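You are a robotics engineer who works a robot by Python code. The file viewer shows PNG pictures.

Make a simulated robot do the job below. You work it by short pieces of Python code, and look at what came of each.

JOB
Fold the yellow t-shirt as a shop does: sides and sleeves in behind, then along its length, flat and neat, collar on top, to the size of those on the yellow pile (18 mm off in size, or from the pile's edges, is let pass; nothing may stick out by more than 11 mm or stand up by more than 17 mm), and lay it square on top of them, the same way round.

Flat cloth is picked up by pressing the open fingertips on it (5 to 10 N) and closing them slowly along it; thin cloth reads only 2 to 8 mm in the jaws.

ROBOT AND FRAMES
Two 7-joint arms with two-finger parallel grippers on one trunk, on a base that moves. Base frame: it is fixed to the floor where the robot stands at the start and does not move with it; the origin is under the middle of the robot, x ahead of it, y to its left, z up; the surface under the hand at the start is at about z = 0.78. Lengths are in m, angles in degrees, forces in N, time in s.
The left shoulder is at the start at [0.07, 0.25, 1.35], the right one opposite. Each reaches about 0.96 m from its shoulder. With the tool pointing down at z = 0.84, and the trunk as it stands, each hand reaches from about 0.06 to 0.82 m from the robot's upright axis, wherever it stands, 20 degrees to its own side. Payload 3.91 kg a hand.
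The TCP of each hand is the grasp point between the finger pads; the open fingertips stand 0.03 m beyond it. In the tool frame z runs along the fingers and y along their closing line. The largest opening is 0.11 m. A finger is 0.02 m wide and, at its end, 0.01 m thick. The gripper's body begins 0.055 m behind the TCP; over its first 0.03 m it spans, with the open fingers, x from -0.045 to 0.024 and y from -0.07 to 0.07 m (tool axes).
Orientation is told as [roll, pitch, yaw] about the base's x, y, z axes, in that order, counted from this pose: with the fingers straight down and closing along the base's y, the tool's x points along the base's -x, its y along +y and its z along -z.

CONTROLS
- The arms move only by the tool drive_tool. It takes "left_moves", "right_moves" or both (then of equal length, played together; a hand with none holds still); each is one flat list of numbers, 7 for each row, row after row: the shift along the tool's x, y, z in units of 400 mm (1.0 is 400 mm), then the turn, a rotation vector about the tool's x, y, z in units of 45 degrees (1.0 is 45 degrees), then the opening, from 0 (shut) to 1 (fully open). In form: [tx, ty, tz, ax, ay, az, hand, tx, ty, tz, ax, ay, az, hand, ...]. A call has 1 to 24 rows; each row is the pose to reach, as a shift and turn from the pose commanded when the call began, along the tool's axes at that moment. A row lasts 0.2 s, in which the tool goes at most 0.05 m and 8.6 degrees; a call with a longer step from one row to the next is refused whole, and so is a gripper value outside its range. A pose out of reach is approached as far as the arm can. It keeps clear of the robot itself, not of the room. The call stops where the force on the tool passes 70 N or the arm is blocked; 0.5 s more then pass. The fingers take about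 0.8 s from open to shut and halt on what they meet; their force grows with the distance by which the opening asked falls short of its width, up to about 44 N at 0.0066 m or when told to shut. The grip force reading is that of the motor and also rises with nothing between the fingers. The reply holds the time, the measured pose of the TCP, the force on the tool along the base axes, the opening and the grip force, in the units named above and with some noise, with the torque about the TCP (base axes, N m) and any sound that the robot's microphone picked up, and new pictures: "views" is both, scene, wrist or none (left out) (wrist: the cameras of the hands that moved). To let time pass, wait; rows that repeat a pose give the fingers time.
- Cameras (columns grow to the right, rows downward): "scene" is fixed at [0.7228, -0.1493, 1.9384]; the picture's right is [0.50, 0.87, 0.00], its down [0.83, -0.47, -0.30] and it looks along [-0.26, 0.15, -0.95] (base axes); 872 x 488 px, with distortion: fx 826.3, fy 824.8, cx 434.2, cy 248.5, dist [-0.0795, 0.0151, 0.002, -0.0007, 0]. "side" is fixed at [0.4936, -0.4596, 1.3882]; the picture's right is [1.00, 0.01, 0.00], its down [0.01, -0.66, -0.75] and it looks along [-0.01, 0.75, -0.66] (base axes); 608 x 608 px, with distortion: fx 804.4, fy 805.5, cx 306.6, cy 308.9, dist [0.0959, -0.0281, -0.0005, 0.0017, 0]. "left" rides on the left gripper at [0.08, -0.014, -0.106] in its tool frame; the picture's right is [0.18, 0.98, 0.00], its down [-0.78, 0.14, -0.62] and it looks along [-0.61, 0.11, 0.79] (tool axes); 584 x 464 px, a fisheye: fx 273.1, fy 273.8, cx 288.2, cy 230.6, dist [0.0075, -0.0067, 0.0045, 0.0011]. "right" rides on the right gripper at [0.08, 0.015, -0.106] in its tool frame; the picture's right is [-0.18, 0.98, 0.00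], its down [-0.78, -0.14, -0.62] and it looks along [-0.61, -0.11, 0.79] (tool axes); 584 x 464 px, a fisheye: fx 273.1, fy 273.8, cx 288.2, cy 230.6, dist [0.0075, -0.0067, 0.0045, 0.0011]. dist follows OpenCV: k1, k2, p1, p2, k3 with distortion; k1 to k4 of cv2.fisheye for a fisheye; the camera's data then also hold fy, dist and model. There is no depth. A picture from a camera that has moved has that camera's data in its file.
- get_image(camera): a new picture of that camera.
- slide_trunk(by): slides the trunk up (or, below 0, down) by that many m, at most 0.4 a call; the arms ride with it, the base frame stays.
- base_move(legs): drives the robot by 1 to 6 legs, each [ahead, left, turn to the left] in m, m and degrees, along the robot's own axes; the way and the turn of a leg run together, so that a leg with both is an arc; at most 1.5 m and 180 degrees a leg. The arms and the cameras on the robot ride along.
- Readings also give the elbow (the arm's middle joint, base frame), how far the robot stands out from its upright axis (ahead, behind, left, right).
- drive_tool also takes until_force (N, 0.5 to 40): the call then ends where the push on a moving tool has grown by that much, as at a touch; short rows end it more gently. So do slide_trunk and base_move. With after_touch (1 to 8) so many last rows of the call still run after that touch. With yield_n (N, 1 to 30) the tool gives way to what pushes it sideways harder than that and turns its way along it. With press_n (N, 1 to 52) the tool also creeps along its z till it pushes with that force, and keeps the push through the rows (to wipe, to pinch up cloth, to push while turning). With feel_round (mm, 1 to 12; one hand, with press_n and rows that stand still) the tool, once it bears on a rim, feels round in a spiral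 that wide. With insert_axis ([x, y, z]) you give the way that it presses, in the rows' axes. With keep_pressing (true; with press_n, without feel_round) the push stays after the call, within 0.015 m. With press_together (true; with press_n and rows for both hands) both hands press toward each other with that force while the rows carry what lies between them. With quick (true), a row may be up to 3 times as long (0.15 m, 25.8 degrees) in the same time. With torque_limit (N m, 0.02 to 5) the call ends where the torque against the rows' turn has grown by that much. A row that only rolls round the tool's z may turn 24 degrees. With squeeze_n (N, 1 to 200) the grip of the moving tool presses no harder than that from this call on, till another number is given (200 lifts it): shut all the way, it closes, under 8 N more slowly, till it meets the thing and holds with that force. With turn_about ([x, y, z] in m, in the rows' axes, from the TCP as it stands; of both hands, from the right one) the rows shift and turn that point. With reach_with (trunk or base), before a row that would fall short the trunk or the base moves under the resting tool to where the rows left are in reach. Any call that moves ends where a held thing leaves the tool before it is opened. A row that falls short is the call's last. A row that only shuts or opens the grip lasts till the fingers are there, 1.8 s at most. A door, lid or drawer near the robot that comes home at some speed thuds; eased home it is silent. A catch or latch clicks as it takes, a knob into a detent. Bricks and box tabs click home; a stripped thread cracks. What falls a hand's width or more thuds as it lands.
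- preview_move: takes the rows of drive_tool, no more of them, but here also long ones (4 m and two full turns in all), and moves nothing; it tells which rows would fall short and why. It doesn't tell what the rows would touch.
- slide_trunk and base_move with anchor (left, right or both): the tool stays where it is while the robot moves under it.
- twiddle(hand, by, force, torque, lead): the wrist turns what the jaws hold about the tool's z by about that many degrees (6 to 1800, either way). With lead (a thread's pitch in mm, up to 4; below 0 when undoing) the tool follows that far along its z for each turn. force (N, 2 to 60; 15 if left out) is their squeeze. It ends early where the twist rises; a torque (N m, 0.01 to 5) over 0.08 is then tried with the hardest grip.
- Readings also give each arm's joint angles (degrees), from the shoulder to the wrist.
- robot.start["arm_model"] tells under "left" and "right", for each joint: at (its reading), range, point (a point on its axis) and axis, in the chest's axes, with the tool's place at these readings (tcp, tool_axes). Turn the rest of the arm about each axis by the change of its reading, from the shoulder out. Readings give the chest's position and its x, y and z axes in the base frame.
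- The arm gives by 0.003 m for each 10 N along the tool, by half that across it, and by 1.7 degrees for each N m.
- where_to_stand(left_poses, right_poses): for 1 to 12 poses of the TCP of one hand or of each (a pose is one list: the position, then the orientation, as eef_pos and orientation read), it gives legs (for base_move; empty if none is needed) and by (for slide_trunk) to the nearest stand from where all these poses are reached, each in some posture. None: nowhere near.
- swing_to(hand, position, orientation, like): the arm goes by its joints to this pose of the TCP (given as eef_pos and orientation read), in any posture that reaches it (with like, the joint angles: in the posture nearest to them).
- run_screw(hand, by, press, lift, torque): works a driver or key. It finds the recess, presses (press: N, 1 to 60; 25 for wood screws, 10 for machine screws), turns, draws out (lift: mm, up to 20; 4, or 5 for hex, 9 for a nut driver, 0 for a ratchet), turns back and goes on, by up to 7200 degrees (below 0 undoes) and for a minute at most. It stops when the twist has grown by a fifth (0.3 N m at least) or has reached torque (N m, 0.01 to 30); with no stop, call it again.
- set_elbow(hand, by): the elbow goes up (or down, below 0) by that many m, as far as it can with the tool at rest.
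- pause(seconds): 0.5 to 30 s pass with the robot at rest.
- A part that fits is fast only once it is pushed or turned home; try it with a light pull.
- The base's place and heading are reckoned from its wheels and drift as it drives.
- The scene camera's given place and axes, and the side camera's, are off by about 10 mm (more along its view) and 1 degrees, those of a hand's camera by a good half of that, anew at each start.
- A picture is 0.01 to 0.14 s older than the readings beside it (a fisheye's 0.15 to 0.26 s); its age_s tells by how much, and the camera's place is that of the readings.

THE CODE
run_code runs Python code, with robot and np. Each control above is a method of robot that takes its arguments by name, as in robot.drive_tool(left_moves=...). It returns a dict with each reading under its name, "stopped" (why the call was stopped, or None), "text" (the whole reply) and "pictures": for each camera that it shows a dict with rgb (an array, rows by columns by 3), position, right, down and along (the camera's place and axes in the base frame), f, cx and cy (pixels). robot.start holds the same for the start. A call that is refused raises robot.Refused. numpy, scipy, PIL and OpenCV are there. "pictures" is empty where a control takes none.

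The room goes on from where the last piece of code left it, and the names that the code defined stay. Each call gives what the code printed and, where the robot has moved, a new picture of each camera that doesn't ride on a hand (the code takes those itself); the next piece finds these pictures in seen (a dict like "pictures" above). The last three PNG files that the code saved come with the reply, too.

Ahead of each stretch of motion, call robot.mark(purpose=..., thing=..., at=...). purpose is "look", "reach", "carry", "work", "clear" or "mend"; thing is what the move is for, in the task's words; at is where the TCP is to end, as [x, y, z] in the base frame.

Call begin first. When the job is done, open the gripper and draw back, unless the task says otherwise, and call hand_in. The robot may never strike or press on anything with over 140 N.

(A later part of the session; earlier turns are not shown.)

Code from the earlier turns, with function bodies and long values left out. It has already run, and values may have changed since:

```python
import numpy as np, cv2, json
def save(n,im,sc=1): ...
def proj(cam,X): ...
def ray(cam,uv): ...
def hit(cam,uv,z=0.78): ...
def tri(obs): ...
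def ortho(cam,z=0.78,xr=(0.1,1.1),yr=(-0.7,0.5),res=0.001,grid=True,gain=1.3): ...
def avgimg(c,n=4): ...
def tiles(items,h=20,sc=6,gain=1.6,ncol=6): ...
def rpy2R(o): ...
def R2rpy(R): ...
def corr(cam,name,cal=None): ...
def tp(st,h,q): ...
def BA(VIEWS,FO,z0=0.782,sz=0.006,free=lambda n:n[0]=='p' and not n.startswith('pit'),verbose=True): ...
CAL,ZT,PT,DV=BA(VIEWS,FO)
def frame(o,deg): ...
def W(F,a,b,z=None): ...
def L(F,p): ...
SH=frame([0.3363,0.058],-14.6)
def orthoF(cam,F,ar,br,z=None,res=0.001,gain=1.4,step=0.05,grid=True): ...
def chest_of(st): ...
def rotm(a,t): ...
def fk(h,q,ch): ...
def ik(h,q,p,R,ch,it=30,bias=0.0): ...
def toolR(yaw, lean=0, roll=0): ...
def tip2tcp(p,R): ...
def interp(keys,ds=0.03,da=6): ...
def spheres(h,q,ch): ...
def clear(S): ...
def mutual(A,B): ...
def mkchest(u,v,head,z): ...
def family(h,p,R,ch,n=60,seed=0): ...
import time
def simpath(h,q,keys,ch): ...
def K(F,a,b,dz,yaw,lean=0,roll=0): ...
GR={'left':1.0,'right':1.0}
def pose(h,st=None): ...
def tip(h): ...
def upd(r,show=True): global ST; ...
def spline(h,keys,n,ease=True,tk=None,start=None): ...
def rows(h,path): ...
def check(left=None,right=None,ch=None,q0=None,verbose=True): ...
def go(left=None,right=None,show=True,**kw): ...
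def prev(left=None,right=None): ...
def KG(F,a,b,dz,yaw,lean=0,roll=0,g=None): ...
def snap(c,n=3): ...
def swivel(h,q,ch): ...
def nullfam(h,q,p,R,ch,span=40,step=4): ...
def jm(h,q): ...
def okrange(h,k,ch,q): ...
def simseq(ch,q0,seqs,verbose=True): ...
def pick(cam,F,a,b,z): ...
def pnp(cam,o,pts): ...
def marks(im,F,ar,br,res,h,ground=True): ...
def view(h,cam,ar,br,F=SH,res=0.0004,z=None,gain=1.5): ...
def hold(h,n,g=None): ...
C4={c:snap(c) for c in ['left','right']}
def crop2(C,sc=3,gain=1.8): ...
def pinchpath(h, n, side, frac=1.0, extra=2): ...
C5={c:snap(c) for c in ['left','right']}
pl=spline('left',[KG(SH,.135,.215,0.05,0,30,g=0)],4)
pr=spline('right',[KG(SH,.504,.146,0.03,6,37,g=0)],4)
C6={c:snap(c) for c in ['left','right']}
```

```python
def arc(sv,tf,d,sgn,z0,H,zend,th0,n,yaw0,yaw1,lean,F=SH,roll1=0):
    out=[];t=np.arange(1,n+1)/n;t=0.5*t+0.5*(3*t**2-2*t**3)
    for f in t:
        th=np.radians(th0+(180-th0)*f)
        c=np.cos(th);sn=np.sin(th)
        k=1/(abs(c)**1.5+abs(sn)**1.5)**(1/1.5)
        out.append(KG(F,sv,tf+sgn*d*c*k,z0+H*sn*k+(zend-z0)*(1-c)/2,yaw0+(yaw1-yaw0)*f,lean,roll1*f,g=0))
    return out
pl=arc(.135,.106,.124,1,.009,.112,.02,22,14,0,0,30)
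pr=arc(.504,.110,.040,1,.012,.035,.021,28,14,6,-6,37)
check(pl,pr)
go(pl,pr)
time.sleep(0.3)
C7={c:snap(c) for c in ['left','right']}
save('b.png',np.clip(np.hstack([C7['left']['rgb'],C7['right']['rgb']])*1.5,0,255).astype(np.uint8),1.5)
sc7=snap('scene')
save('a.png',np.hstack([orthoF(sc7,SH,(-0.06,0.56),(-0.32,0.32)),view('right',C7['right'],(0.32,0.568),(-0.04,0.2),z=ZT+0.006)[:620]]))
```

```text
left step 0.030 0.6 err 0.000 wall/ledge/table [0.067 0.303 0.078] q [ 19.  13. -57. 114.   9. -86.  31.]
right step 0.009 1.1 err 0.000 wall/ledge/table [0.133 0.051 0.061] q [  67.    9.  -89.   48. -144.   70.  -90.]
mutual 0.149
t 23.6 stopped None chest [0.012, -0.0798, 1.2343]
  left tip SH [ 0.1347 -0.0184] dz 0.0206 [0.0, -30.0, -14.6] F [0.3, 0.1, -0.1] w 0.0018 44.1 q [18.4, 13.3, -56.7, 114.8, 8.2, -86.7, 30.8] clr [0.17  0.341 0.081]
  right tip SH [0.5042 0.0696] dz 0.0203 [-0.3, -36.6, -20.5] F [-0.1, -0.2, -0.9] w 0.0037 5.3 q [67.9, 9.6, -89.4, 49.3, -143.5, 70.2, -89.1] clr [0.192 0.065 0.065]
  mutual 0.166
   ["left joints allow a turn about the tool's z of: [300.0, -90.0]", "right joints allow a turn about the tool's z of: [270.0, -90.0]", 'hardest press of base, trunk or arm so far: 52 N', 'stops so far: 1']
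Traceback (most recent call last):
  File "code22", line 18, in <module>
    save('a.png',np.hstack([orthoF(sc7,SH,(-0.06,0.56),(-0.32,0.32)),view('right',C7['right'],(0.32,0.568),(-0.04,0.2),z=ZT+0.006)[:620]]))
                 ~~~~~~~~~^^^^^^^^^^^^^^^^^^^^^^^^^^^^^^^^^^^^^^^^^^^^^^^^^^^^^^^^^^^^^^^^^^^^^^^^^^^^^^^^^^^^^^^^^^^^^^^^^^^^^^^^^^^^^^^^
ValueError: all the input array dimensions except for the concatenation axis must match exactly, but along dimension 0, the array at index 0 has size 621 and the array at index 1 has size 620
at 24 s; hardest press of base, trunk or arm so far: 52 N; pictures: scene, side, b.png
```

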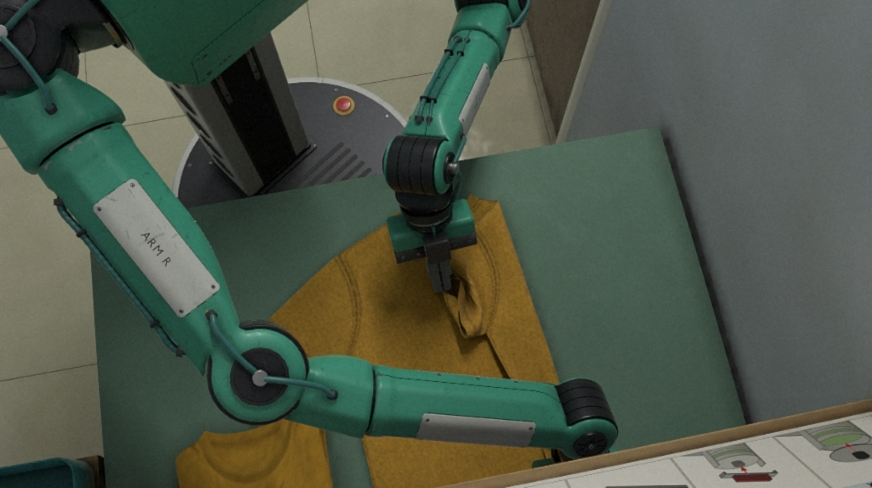

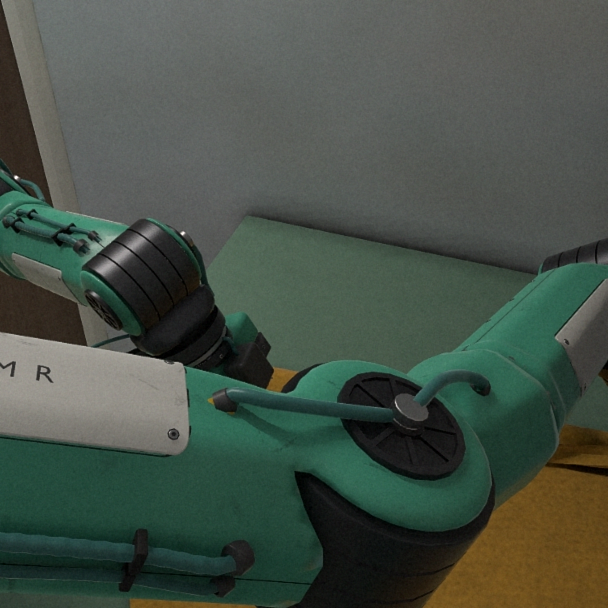

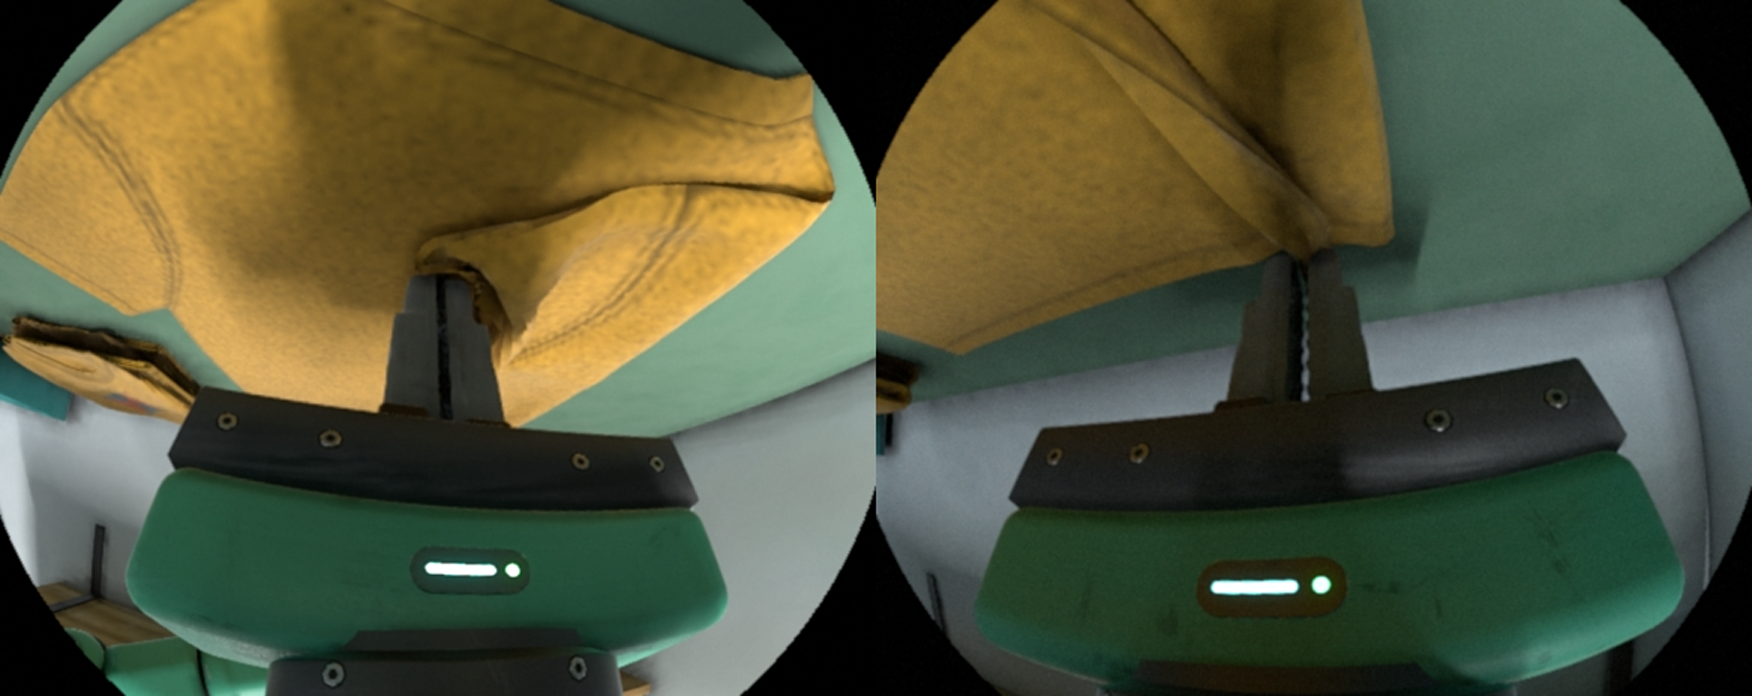

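```python
def hcat(ims):
    H=max(i.shape[0] for i in ims);return np.hstack([np.pad(i,((0,H-i.shape[0]),(0,0),(0,0))) for i in ims])
save('a.png',hcat([orthoF(sc7,SH,(-0.04,0.42),(-0.3,0.16),res=0.0005,z=ZT+0.005,step=0.02),view('right',C7['right'],(0.32,0.568),(-0.04,0.2),z=ZT+0.005)]))
```

```text
at 24 s; hardest press of base, trunk or arm so far: 52 N; pictures: a.png
```

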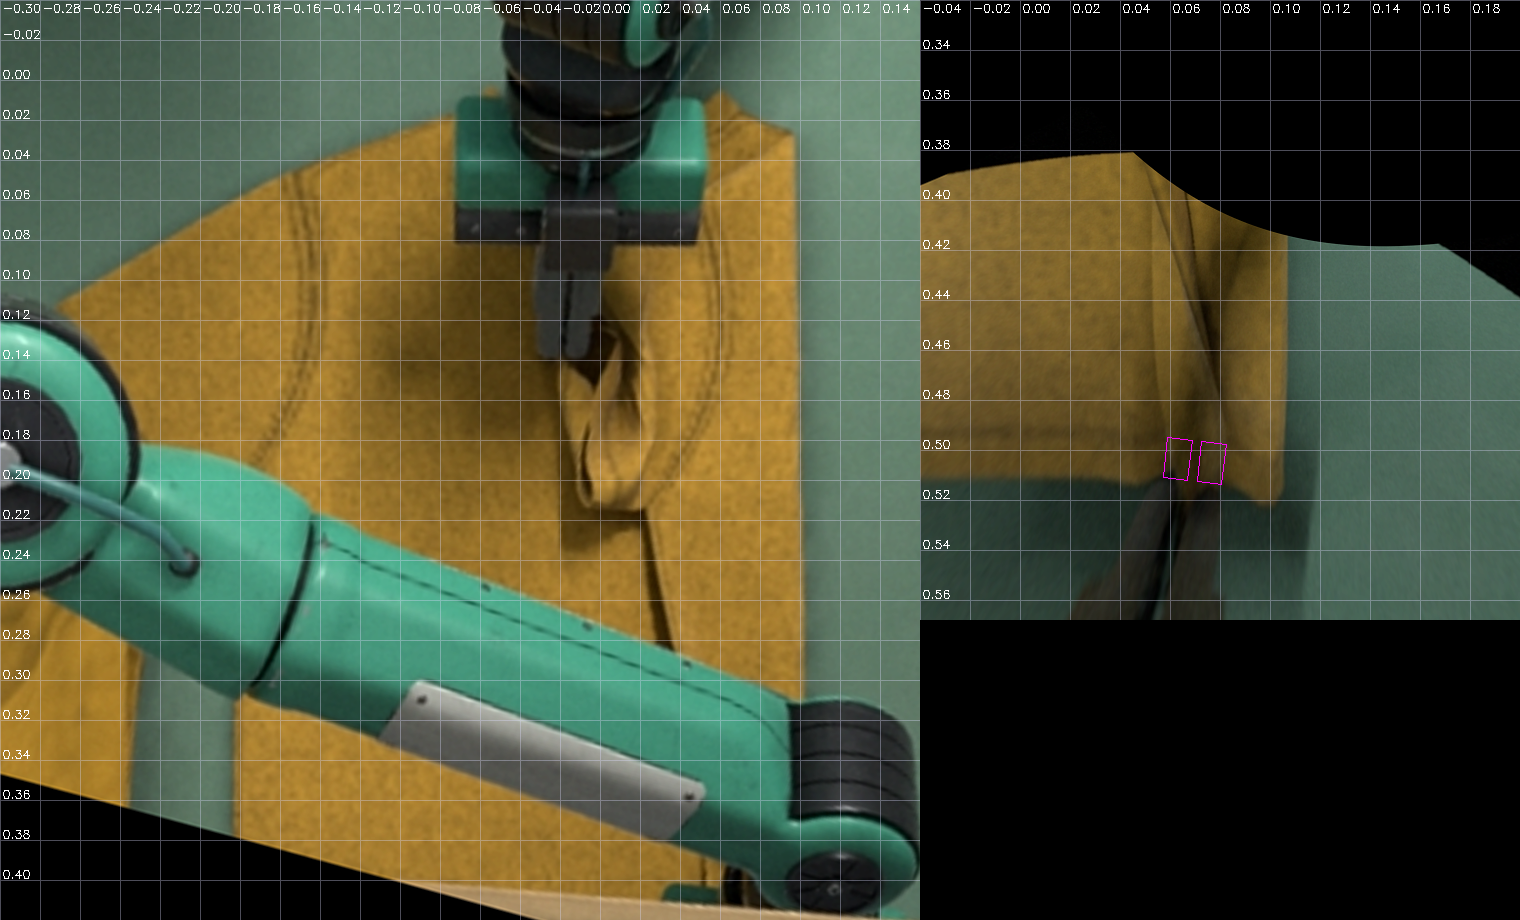

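```python
robot.mark(purpose='work',thing='lay the left flap flat',at=list(map(float,K(SH,.135,-0.07,0.02,0,30)[0])))
pl=spline('left',[KG(SH,.135,-.034,0.018,0,30,g=0.034),KG(SH,.135,-.075,0.018,0,30,g=0.036)],6,tk=[0,.5,1],ease=False)
pr=spline('right',[KG(SH,.504,.055,0.020,-6,37,g=0.032),KG(SH,.504,.02,0.020,-6,37,g=0.033)],6,tk=[0,.5,1],ease=False)
check(pl,pr)
go(pl,pr)
def look(tag=None,ar=(-0.04,0.42),br=(-0.3,0.16),F=SH):
    time.sleep(0.4)
    C={c:snap(c) for c in ['left','right','scene']}
    save('b.png',np.clip(np.hstack([C['left']['rgb'],C['right']['rgb']])*1.5,0,255).astype(np.uint8),1.5)
    save('a.png',orthoF(C['scene'],F,ar,br,res=0.0005,z=ZT+0.005,step=0.02))
    return C
C8=look()
```

```text
left step 0.017 0.0 err 0.000 wall/ledge/table [0.172 0.336 0.076] q [ 18.   7. -61. 112.   3. -88.  34.]
right step 0.014 0.2 err 0.000 wall/ledge/table [0.194 0.056 0.06 ] q [  67.   18.  -90.   60. -145.   71.  -87.]
mutual 0.164
t 25.4 stopped None chest [0.0121, -0.0799, 1.2342]
  left tip SH [ 0.1347 -0.0753] dz 0.0182 [-0.1, -29.8, -14.6] F [0.2, 0.3, -0.2] w 0.0343 0.0 q [17.2, 7.4, -60.9, 112.7, 2.7, -88.8, 33.6] clr [0.208 0.337 0.079]
  right tip SH [0.5033 0.0199] dz 0.0197 [0.1, -37.0, -20.7] F [0.2, 0.0, -1.7] w 0.0317 0.0 q [67.3, 18.3, -90.4, 61.4, -144.8, 71.9, -85.7] clr [0.243 0.055 0.063]
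  mutual 0.174
   ["left joints allow a turn about the tool's z of: [310.0, -70.0]", "right joints allow a turn about the tool's z of: [270.0, -100.0]", 'hardest press of base, trunk or arm so far: 52 N', 'stops so far: 1']
at 26 s; hardest press of base, trunk or arm so far: 52 N; pictures: scene, side, b.png, a.png
```

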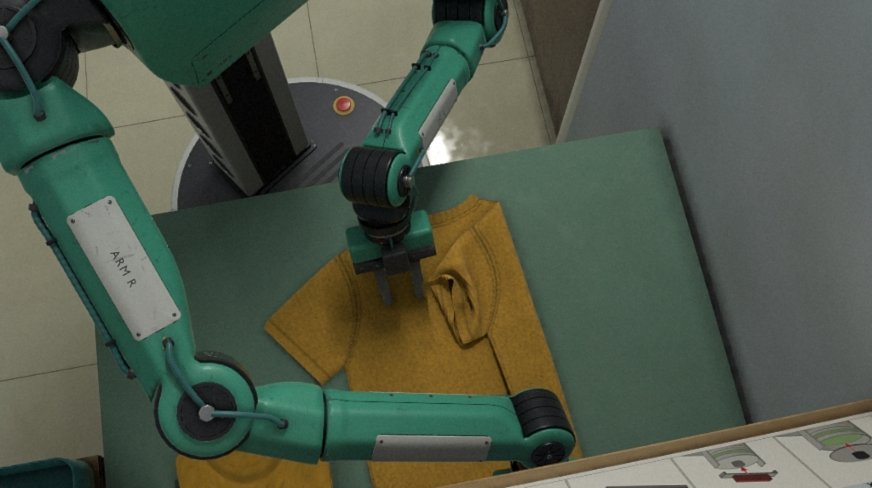

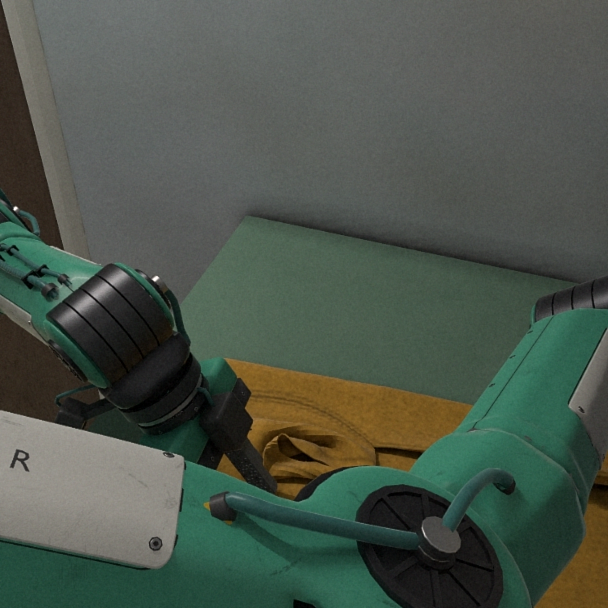

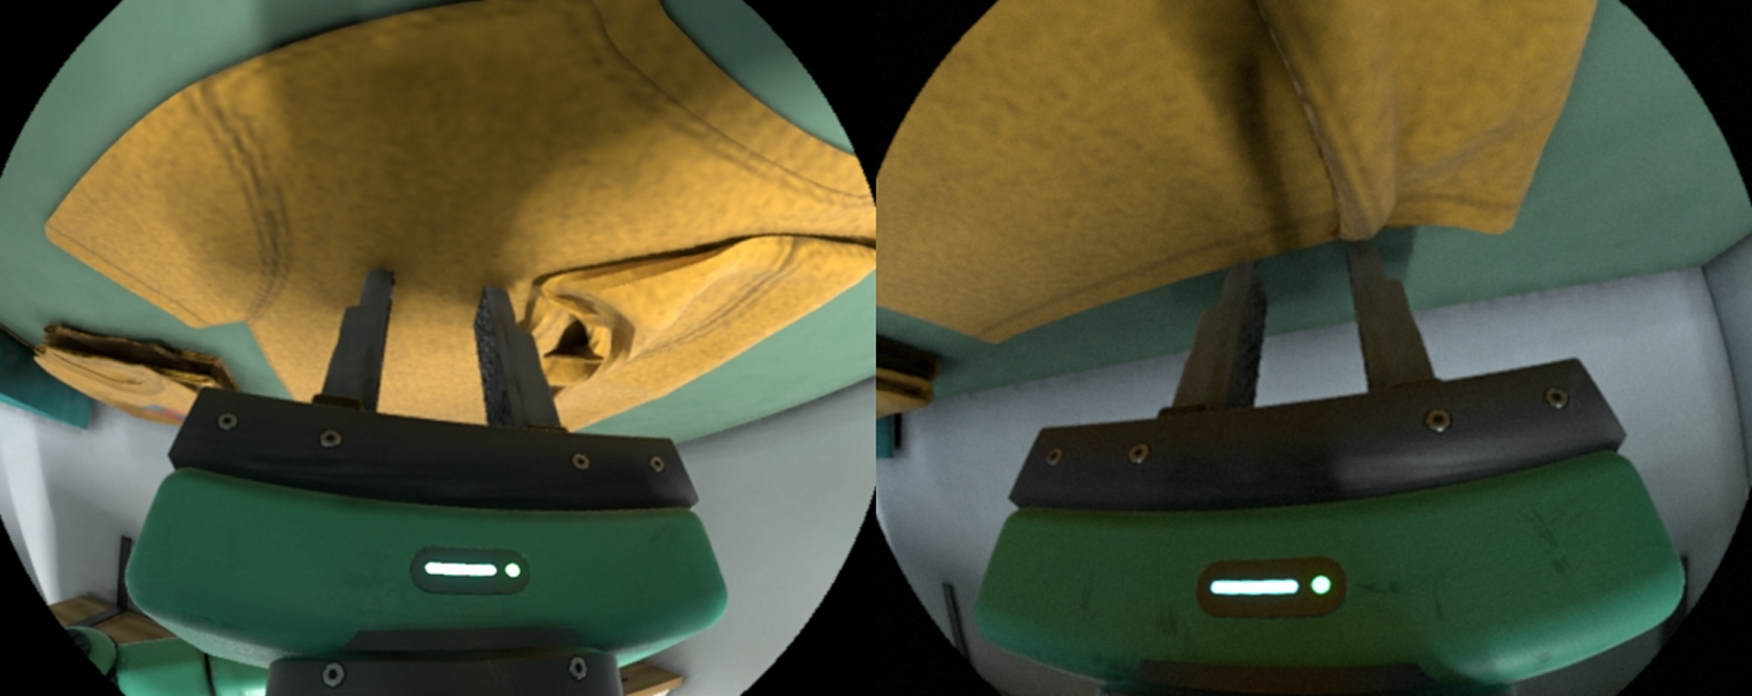

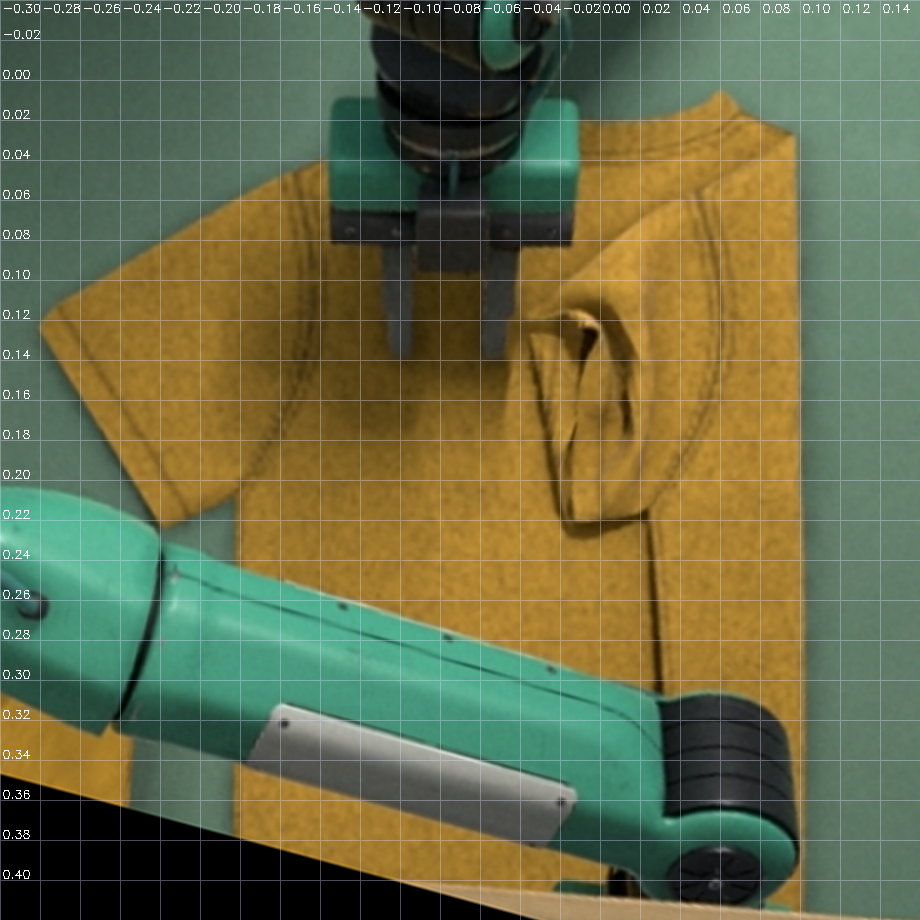

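```python
sd=snap('side',6)
def zoom(cam,x0,y0,x1,y1,sc,gain=1.6,gamma=1.0):
    im=cam['rgb'][y0:y1,x0:x1].astype(float)/255*gain
    return cv2.resize((np.clip(im,0,1)**gamma*255).astype(np.uint8),None,fx=sc,fy=sc,interpolation=cv2.INTER_CUBIC)
save('a.png',zoom(sd,220,360,420,510,6,1.7,0.8))
save('b.png',hcat([zoom(snap('left',6),310,130,540,300,5,1.4,0.9),zoom(snap('scene',8),410,220,510,360,6,1.7,0.8)]))
save('c.png',zoom(snap('right',6),200,0,480,200,5,2.0,0.9))
```

```text
at 26 s; hardest press of base, trunk or arm so far: 52 N; pictures: a.png, b.png, c.png
```

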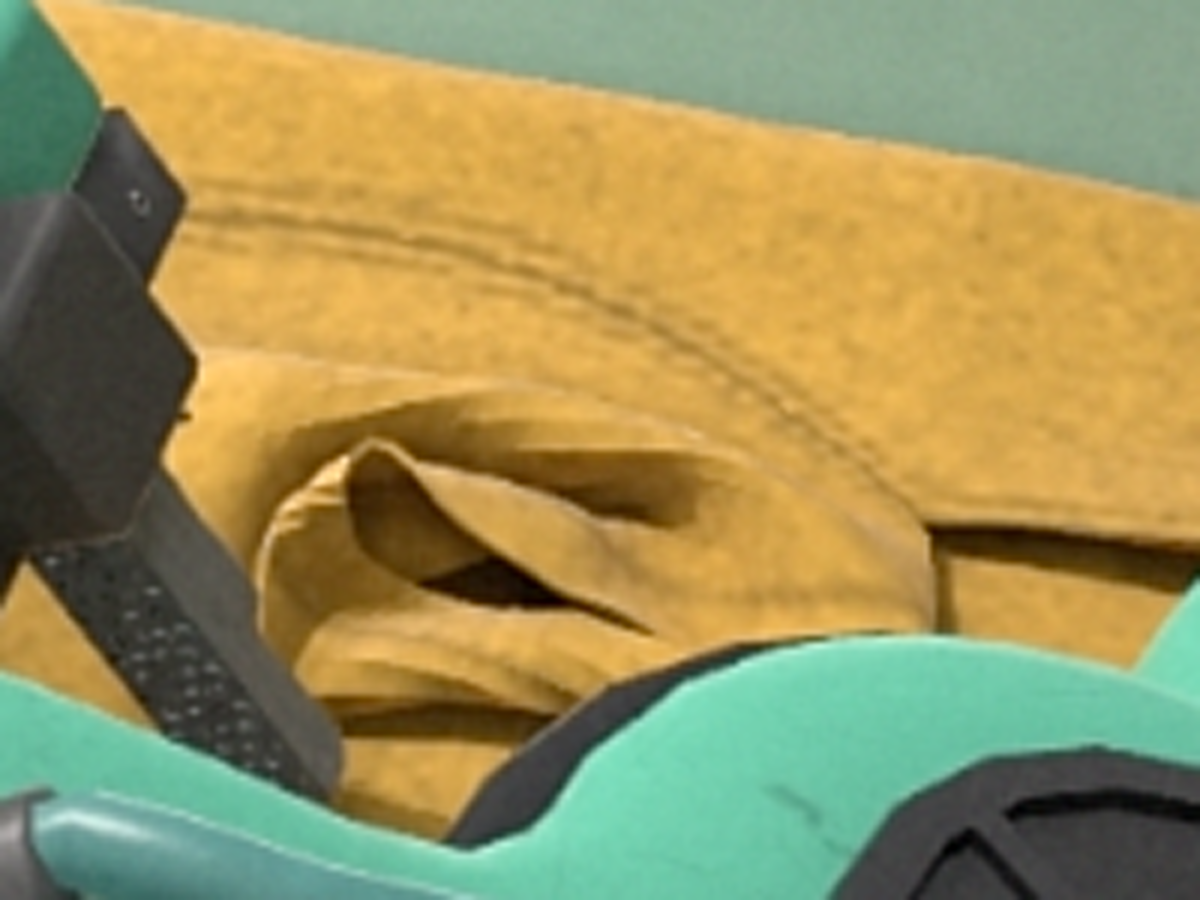

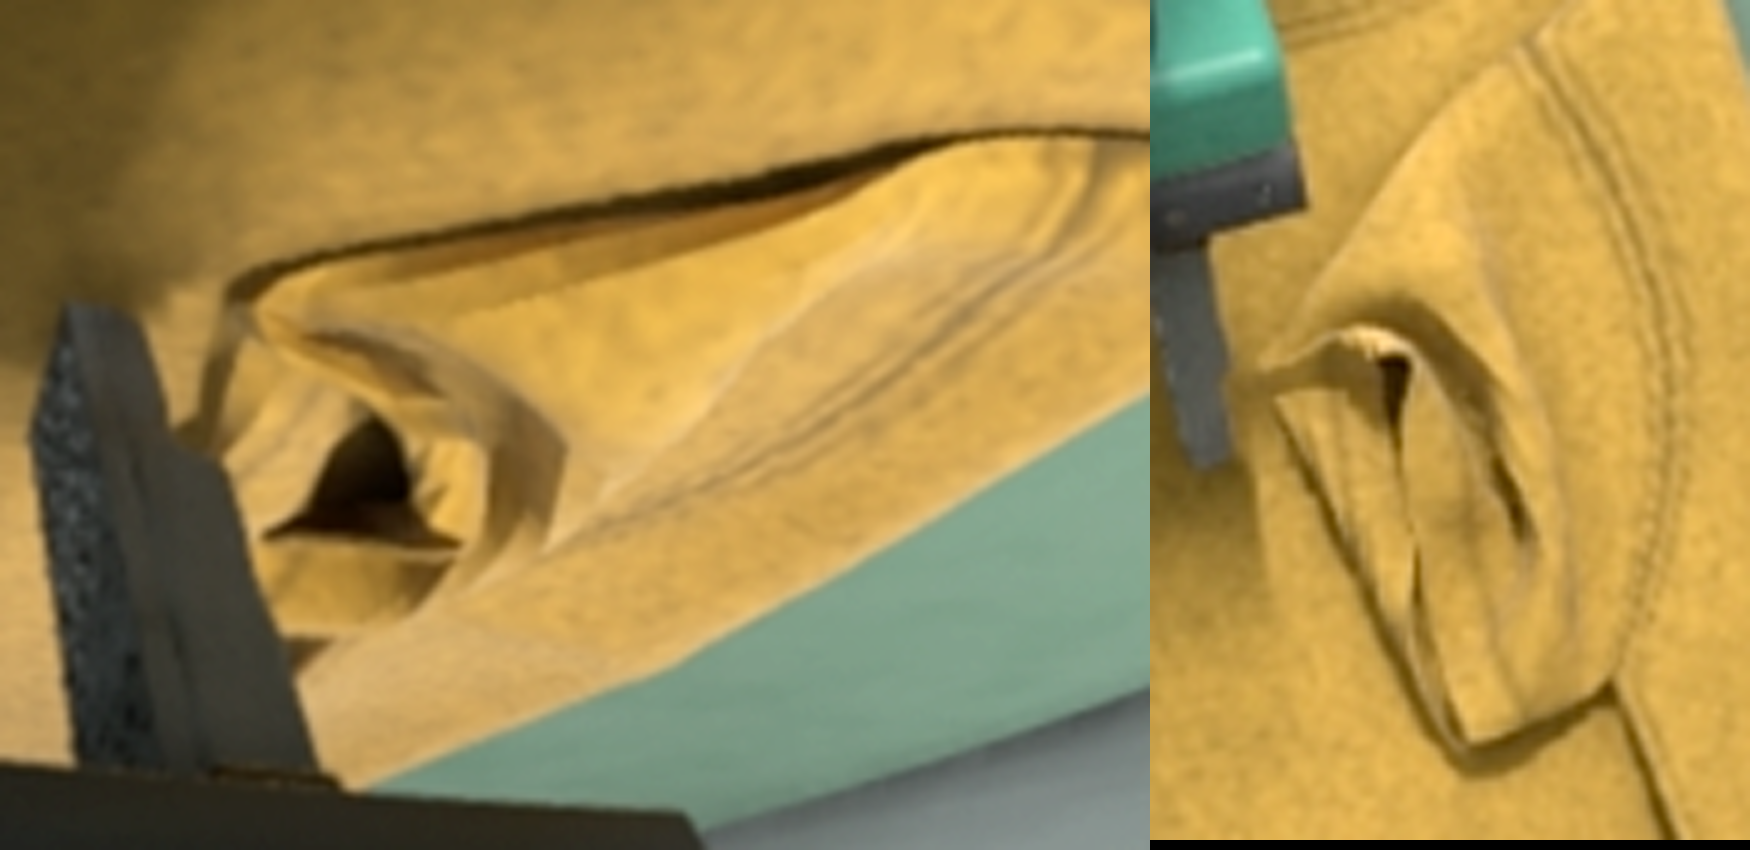

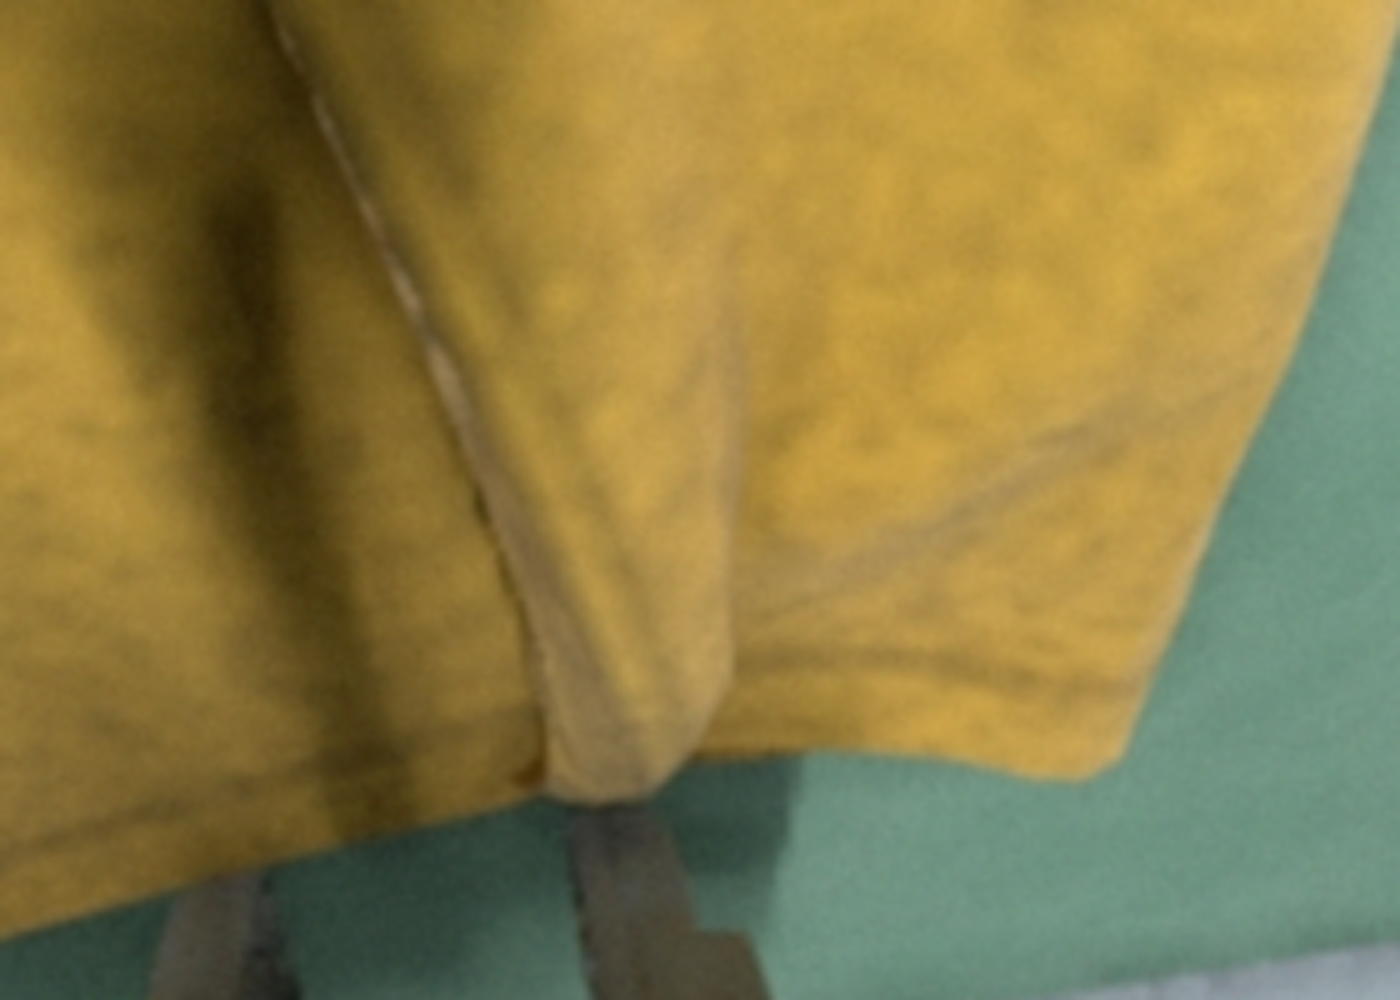

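```python
for nm,a,b in [('tip',(282,433.3),(452.5,278.3)),('pit',(375,447.5),(487,334.5))]:
    X,e=tri([(sd,np.array(a)),(C8['scene'],np.array(b))]);print(nm,np.round(L(SH,X),4),round(X[2]-ZT,4),e)
save('a.png',hcat([view('right',C8['right'],(0.38,0.56),(-0.04,0.14),z=ZT+0.006,res=0.0003),view('left',C8['left'],(0.04,0.22),(-0.1,0.11),z=ZT+0.006,res=0.0003,gain=1.3)]))
```

```text
tip [ 0.1326 -0.0036] 0.0333 [array([-0.7, -0.3]), array([0.1, 0.5])]
pit [0.2173 0.0234] 0.0084 [array([0.4, 0.2]), array([-0. , -0.3])]
at 26 s; hardest press of base, trunk or arm so far: 52 N; pictures: a.png
```

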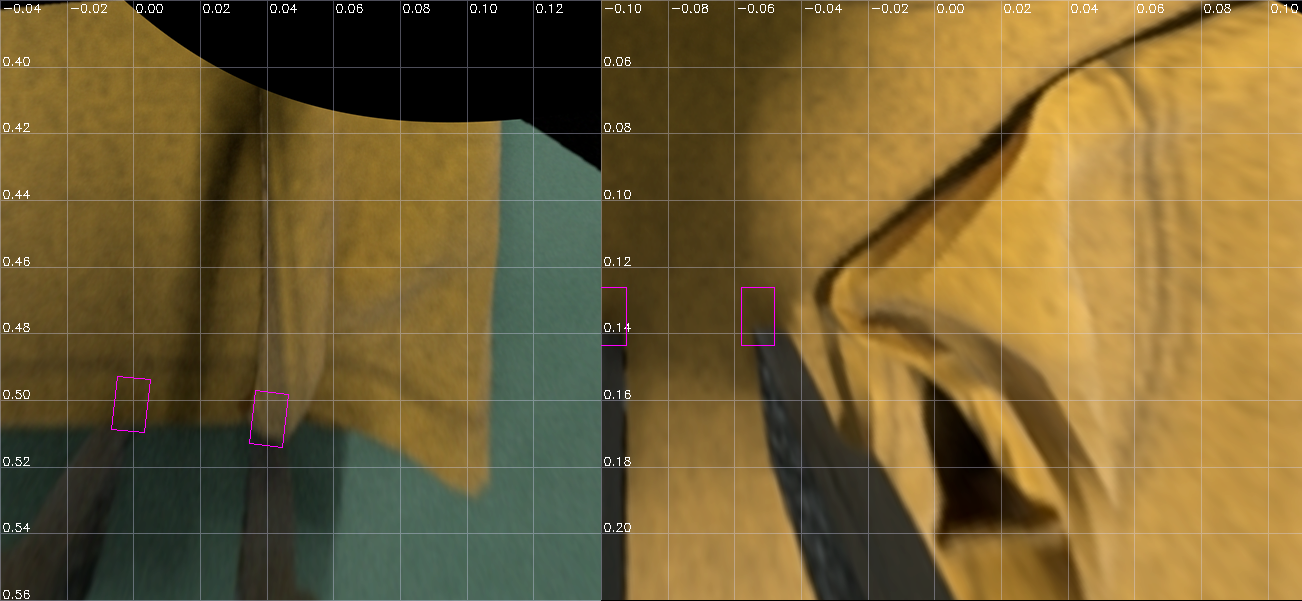

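```python
robot.mark(purpose='mend',thing='stroke the left sleeve tip and hem corner flat',at=list(map(float,K(SH,.138,-0.11,0.018,0,30)[0])))
pl=spline('left',[KG(SH,.138,-.06,0.055,0,30),KG(SH,.138,.045,0.052,0,30,g=0.024),KG(SH,.138,.05,0.019,0,30)],7)
pr=spline('right',[KG(SH,.498,.03,0.04,-4,37),KG(SH,.49,.085,0.038,0,37,g=0.02),KG(SH,.49,.09,0.02,0,37)],7)
pl+=spline('left',[KG(SH,.138,-.03,0.017,0,30),KG(SH,.135,-.115,0.0155,0,30)],12,start=pl[-1])
pr+=spline('right',[KG(SH,.49,.04,0.018,0,37),KG(SH,.49,-.005,0.0175,0,37)],12,start=pr[-1])
check(pl,pr)
go(pl,pr)
C9=look()
sd=snap('side',4);save('c.png',zoom(sd,180,340,608,560,3,1.7,0.8))
```

```text
left step 0.042 0.1 err 0.000 wall/ledge/table [0.135 0.315 0.074] q [ 16.   3. -63. 110.  -1. -89.  34.]
right step 0.021 1.6 err 0.000 wall/ledge/table [0.178 0.047 0.058] q [  67.   24.  -92.   70. -146.   70.  -88.]
mutual 0.157
t 30.3 stopped None chest [0.012, -0.0809, 1.2348]
  left tip SH [ 0.1347 -0.1155] dz 0.0158 [-0.2, -30.2, -14.6] F [0.8, 0.3, 0.1] w 0.0244 0.1 q [15.5, 3.2, -63.5, 110.4, -1.6, -89.1, 34.9] clr [0.24  0.337 0.075]
  right tip SH [ 0.4905 -0.0051] dz 0.0166 [0.0, -37.0, -14.8] F [0.0, 0.4, -1.6] w 0.0202 0.1 q [66.5, 24.3, -91.2, 70.5, -146.3, 70.3, -87.2] clr [0.274 0.046 0.06 ]
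  mutual 0.172
   ["left joints allow a turn about the tool's z of: [310.0, -60.0]", "right joints allow a turn about the tool's z of: [270.0, -100.0]", 'hardest press of base, trunk or arm so far: 52 N', 'stops so far: 1']
at 31 s; hardest press of base, trunk or arm so far: 52 N; pictures: scene, side, b.png, a.png, c.png
```

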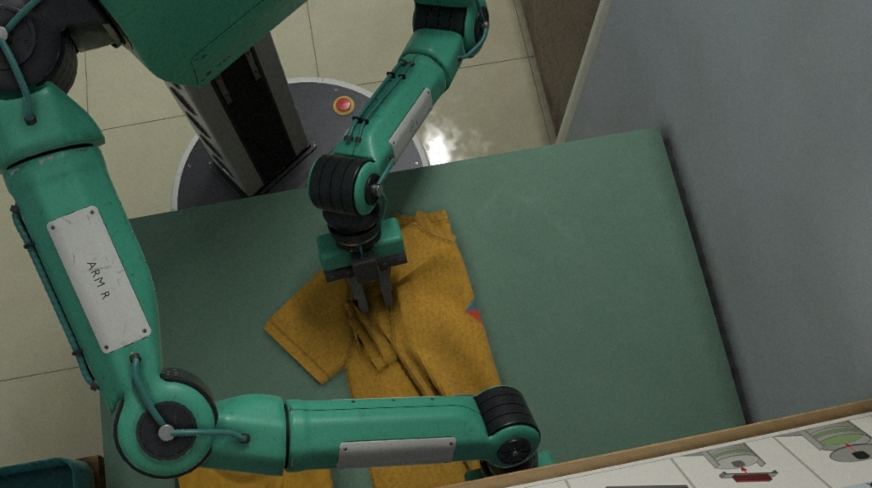

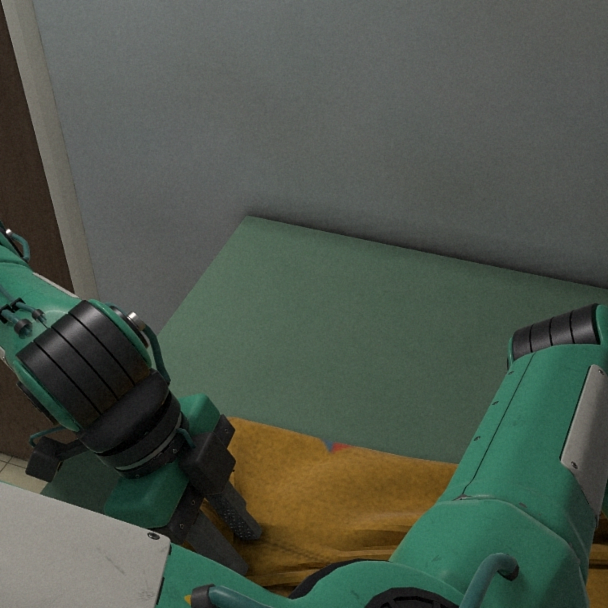

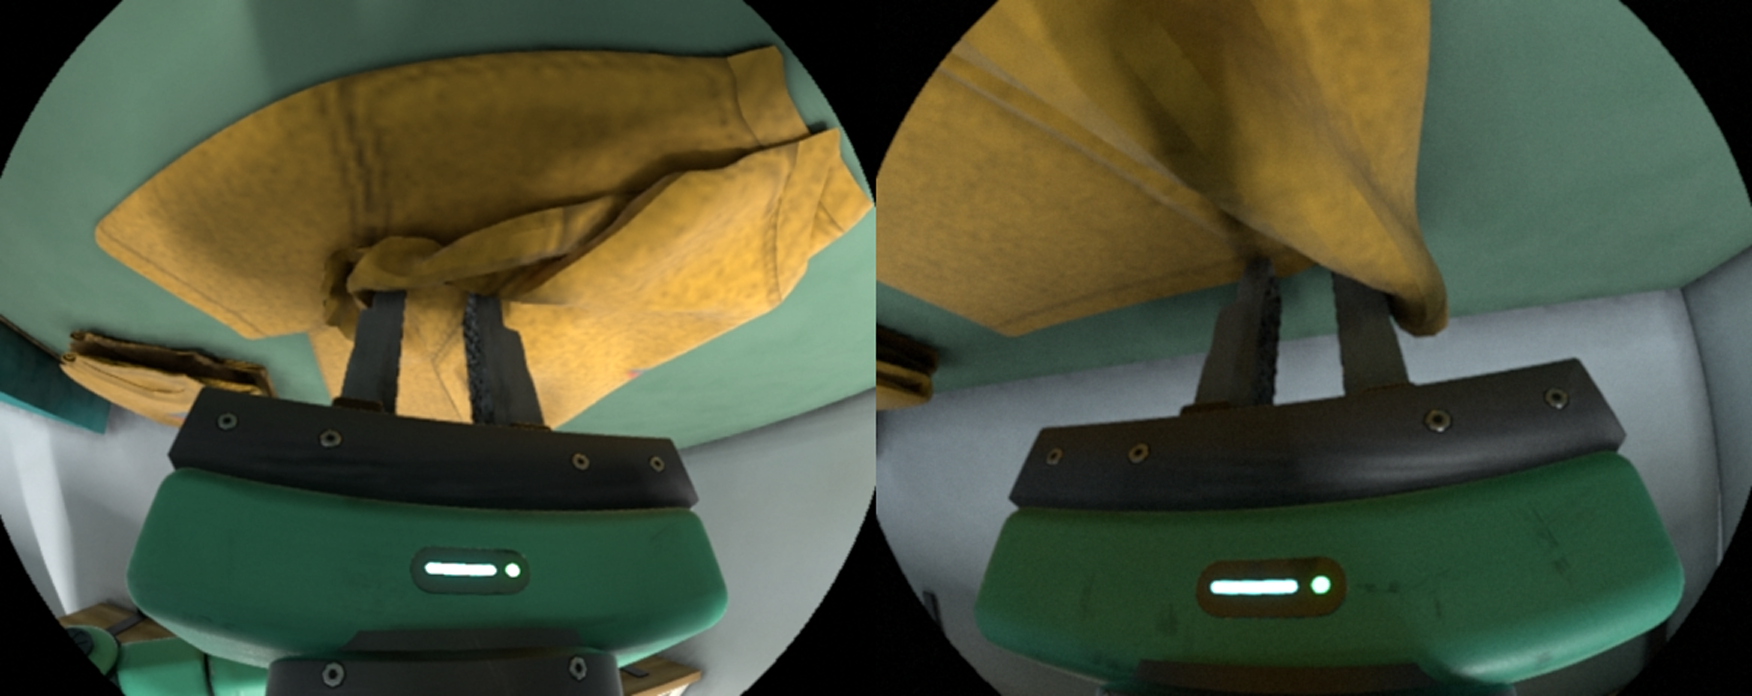

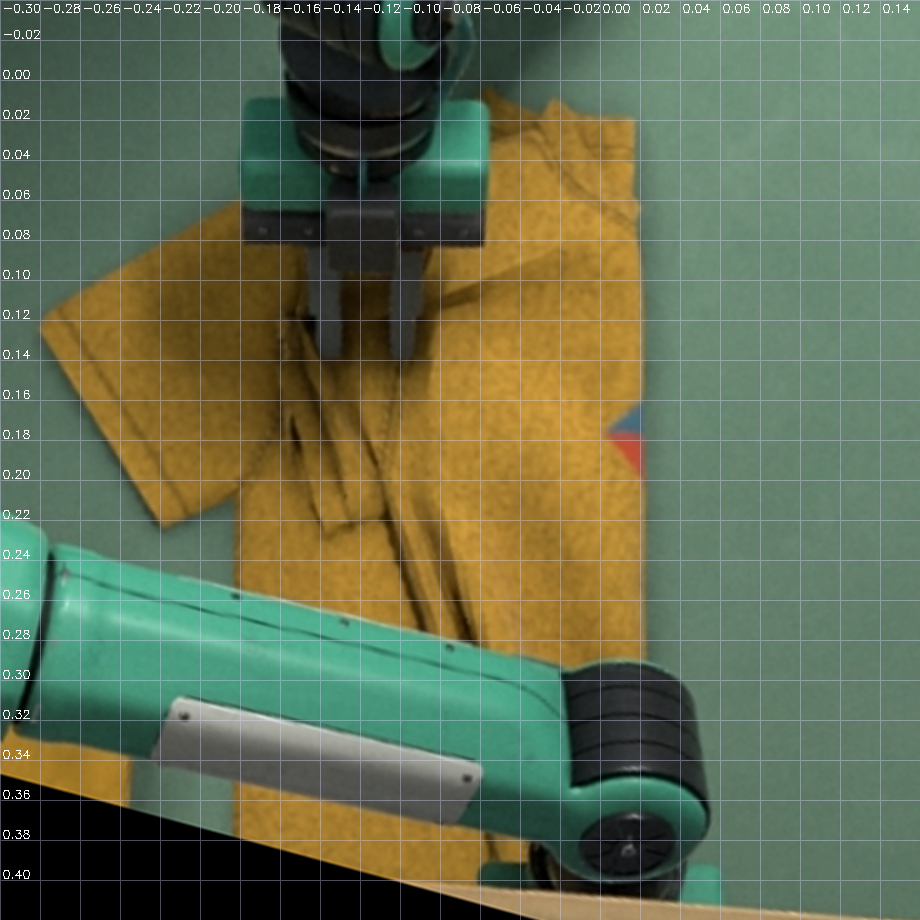

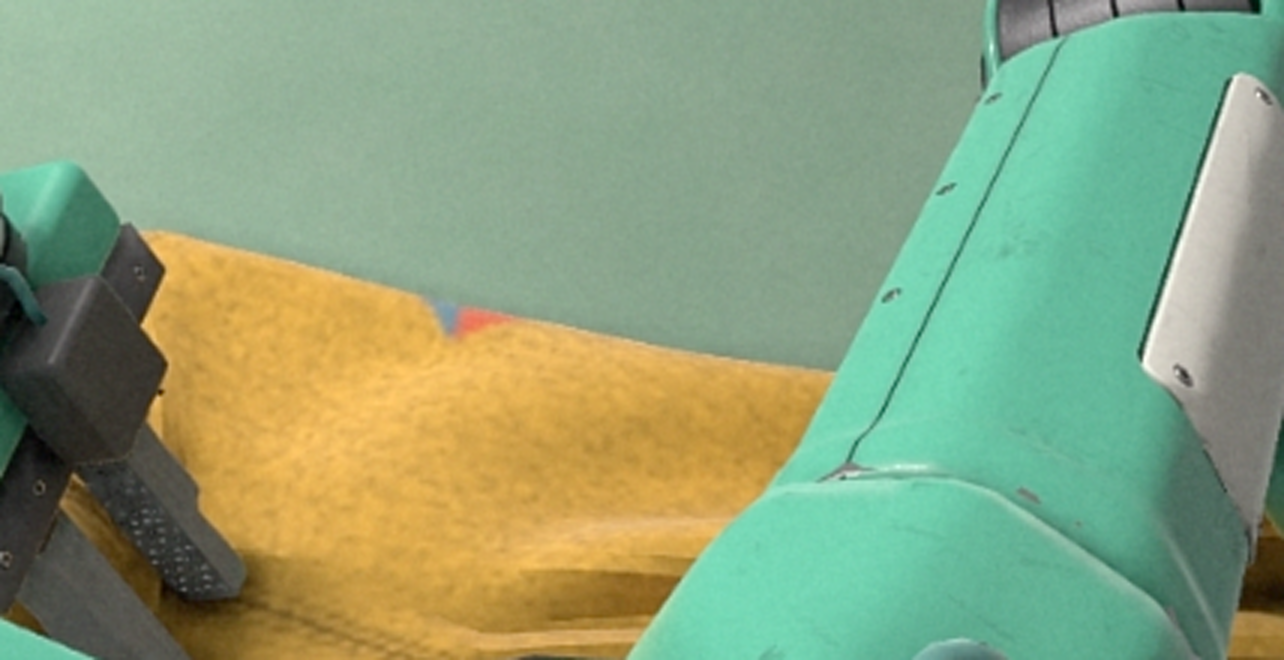

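```python
robot.mark(purpose='mend',thing='left flap dragged too far in; free the fingers and find its corners',at=list(map(float,K(SH,.07,-0.12,0.09,0,25)[0])))
pl=spline('left',[KG(SH,.13,-.11,0.05,0,30),KG(SH,.05,-.11,0.09,0,25,g=0.04)],6)
pr=spline('right',[KG(SH,.49,0.0,0.04,0,37),KG(SH,.46,0.0,0.07,0,32,g=0.04)],6)
check(pl,pr)
go(pl,pr)
C10=look()
sd=snap('side',4);save('c.png',zoom(sd,130,380,608,608,3,1.7,0.8))
```

```text
left step 0.027 1.7 err 0.000 wall/ledge/table [0.237 0.321 0.09 ] q [  14.    4.  -64.  127.    0. -109.   35.]
right step 0.013 1.9 err 0.000 wall/ledge/table [0.267 0.035 0.065] q [  70.   26.  -88.   78. -139.   77.  -90.]
mutual 0.167
t 32.5 stopped None chest [0.0118, -0.0809, 1.2348]
  left tip SH [ 0.0495 -0.1092] dz 0.0897 [0.1, -25.0, -14.4] F [0.2, 0.5, -0.1] w 0.0405 0.2 q [13.9, 3.9, -64.2, 127.7, -0.3, -109.5, 35.4] clr [0.242 0.372 0.143]
  right tip SH [ 4.592e-01 -3.000e-04] dz 0.0705 [0.1, -32.2, -14.4] F [0.2, -0.1, -1.5] w 0.0398 0.0 q [69.4, 26.8, -87.7, 79.1, -139.9, 77.9, -89.4] clr [0.272 0.035 0.126]
  mutual 0.191
   ["left joints allow a turn about the tool's z of: [310.0, -60.0]", "right joints allow a turn about the tool's z of: [280.0, -90.0]", 'hardest press of base, trunk or arm so far: 52 N', 'stops so far: 1']
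at 33 s; hardest press of base, trunk or arm so far: 52 N; pictures: scene, side, b.png, a.png, c.png
```

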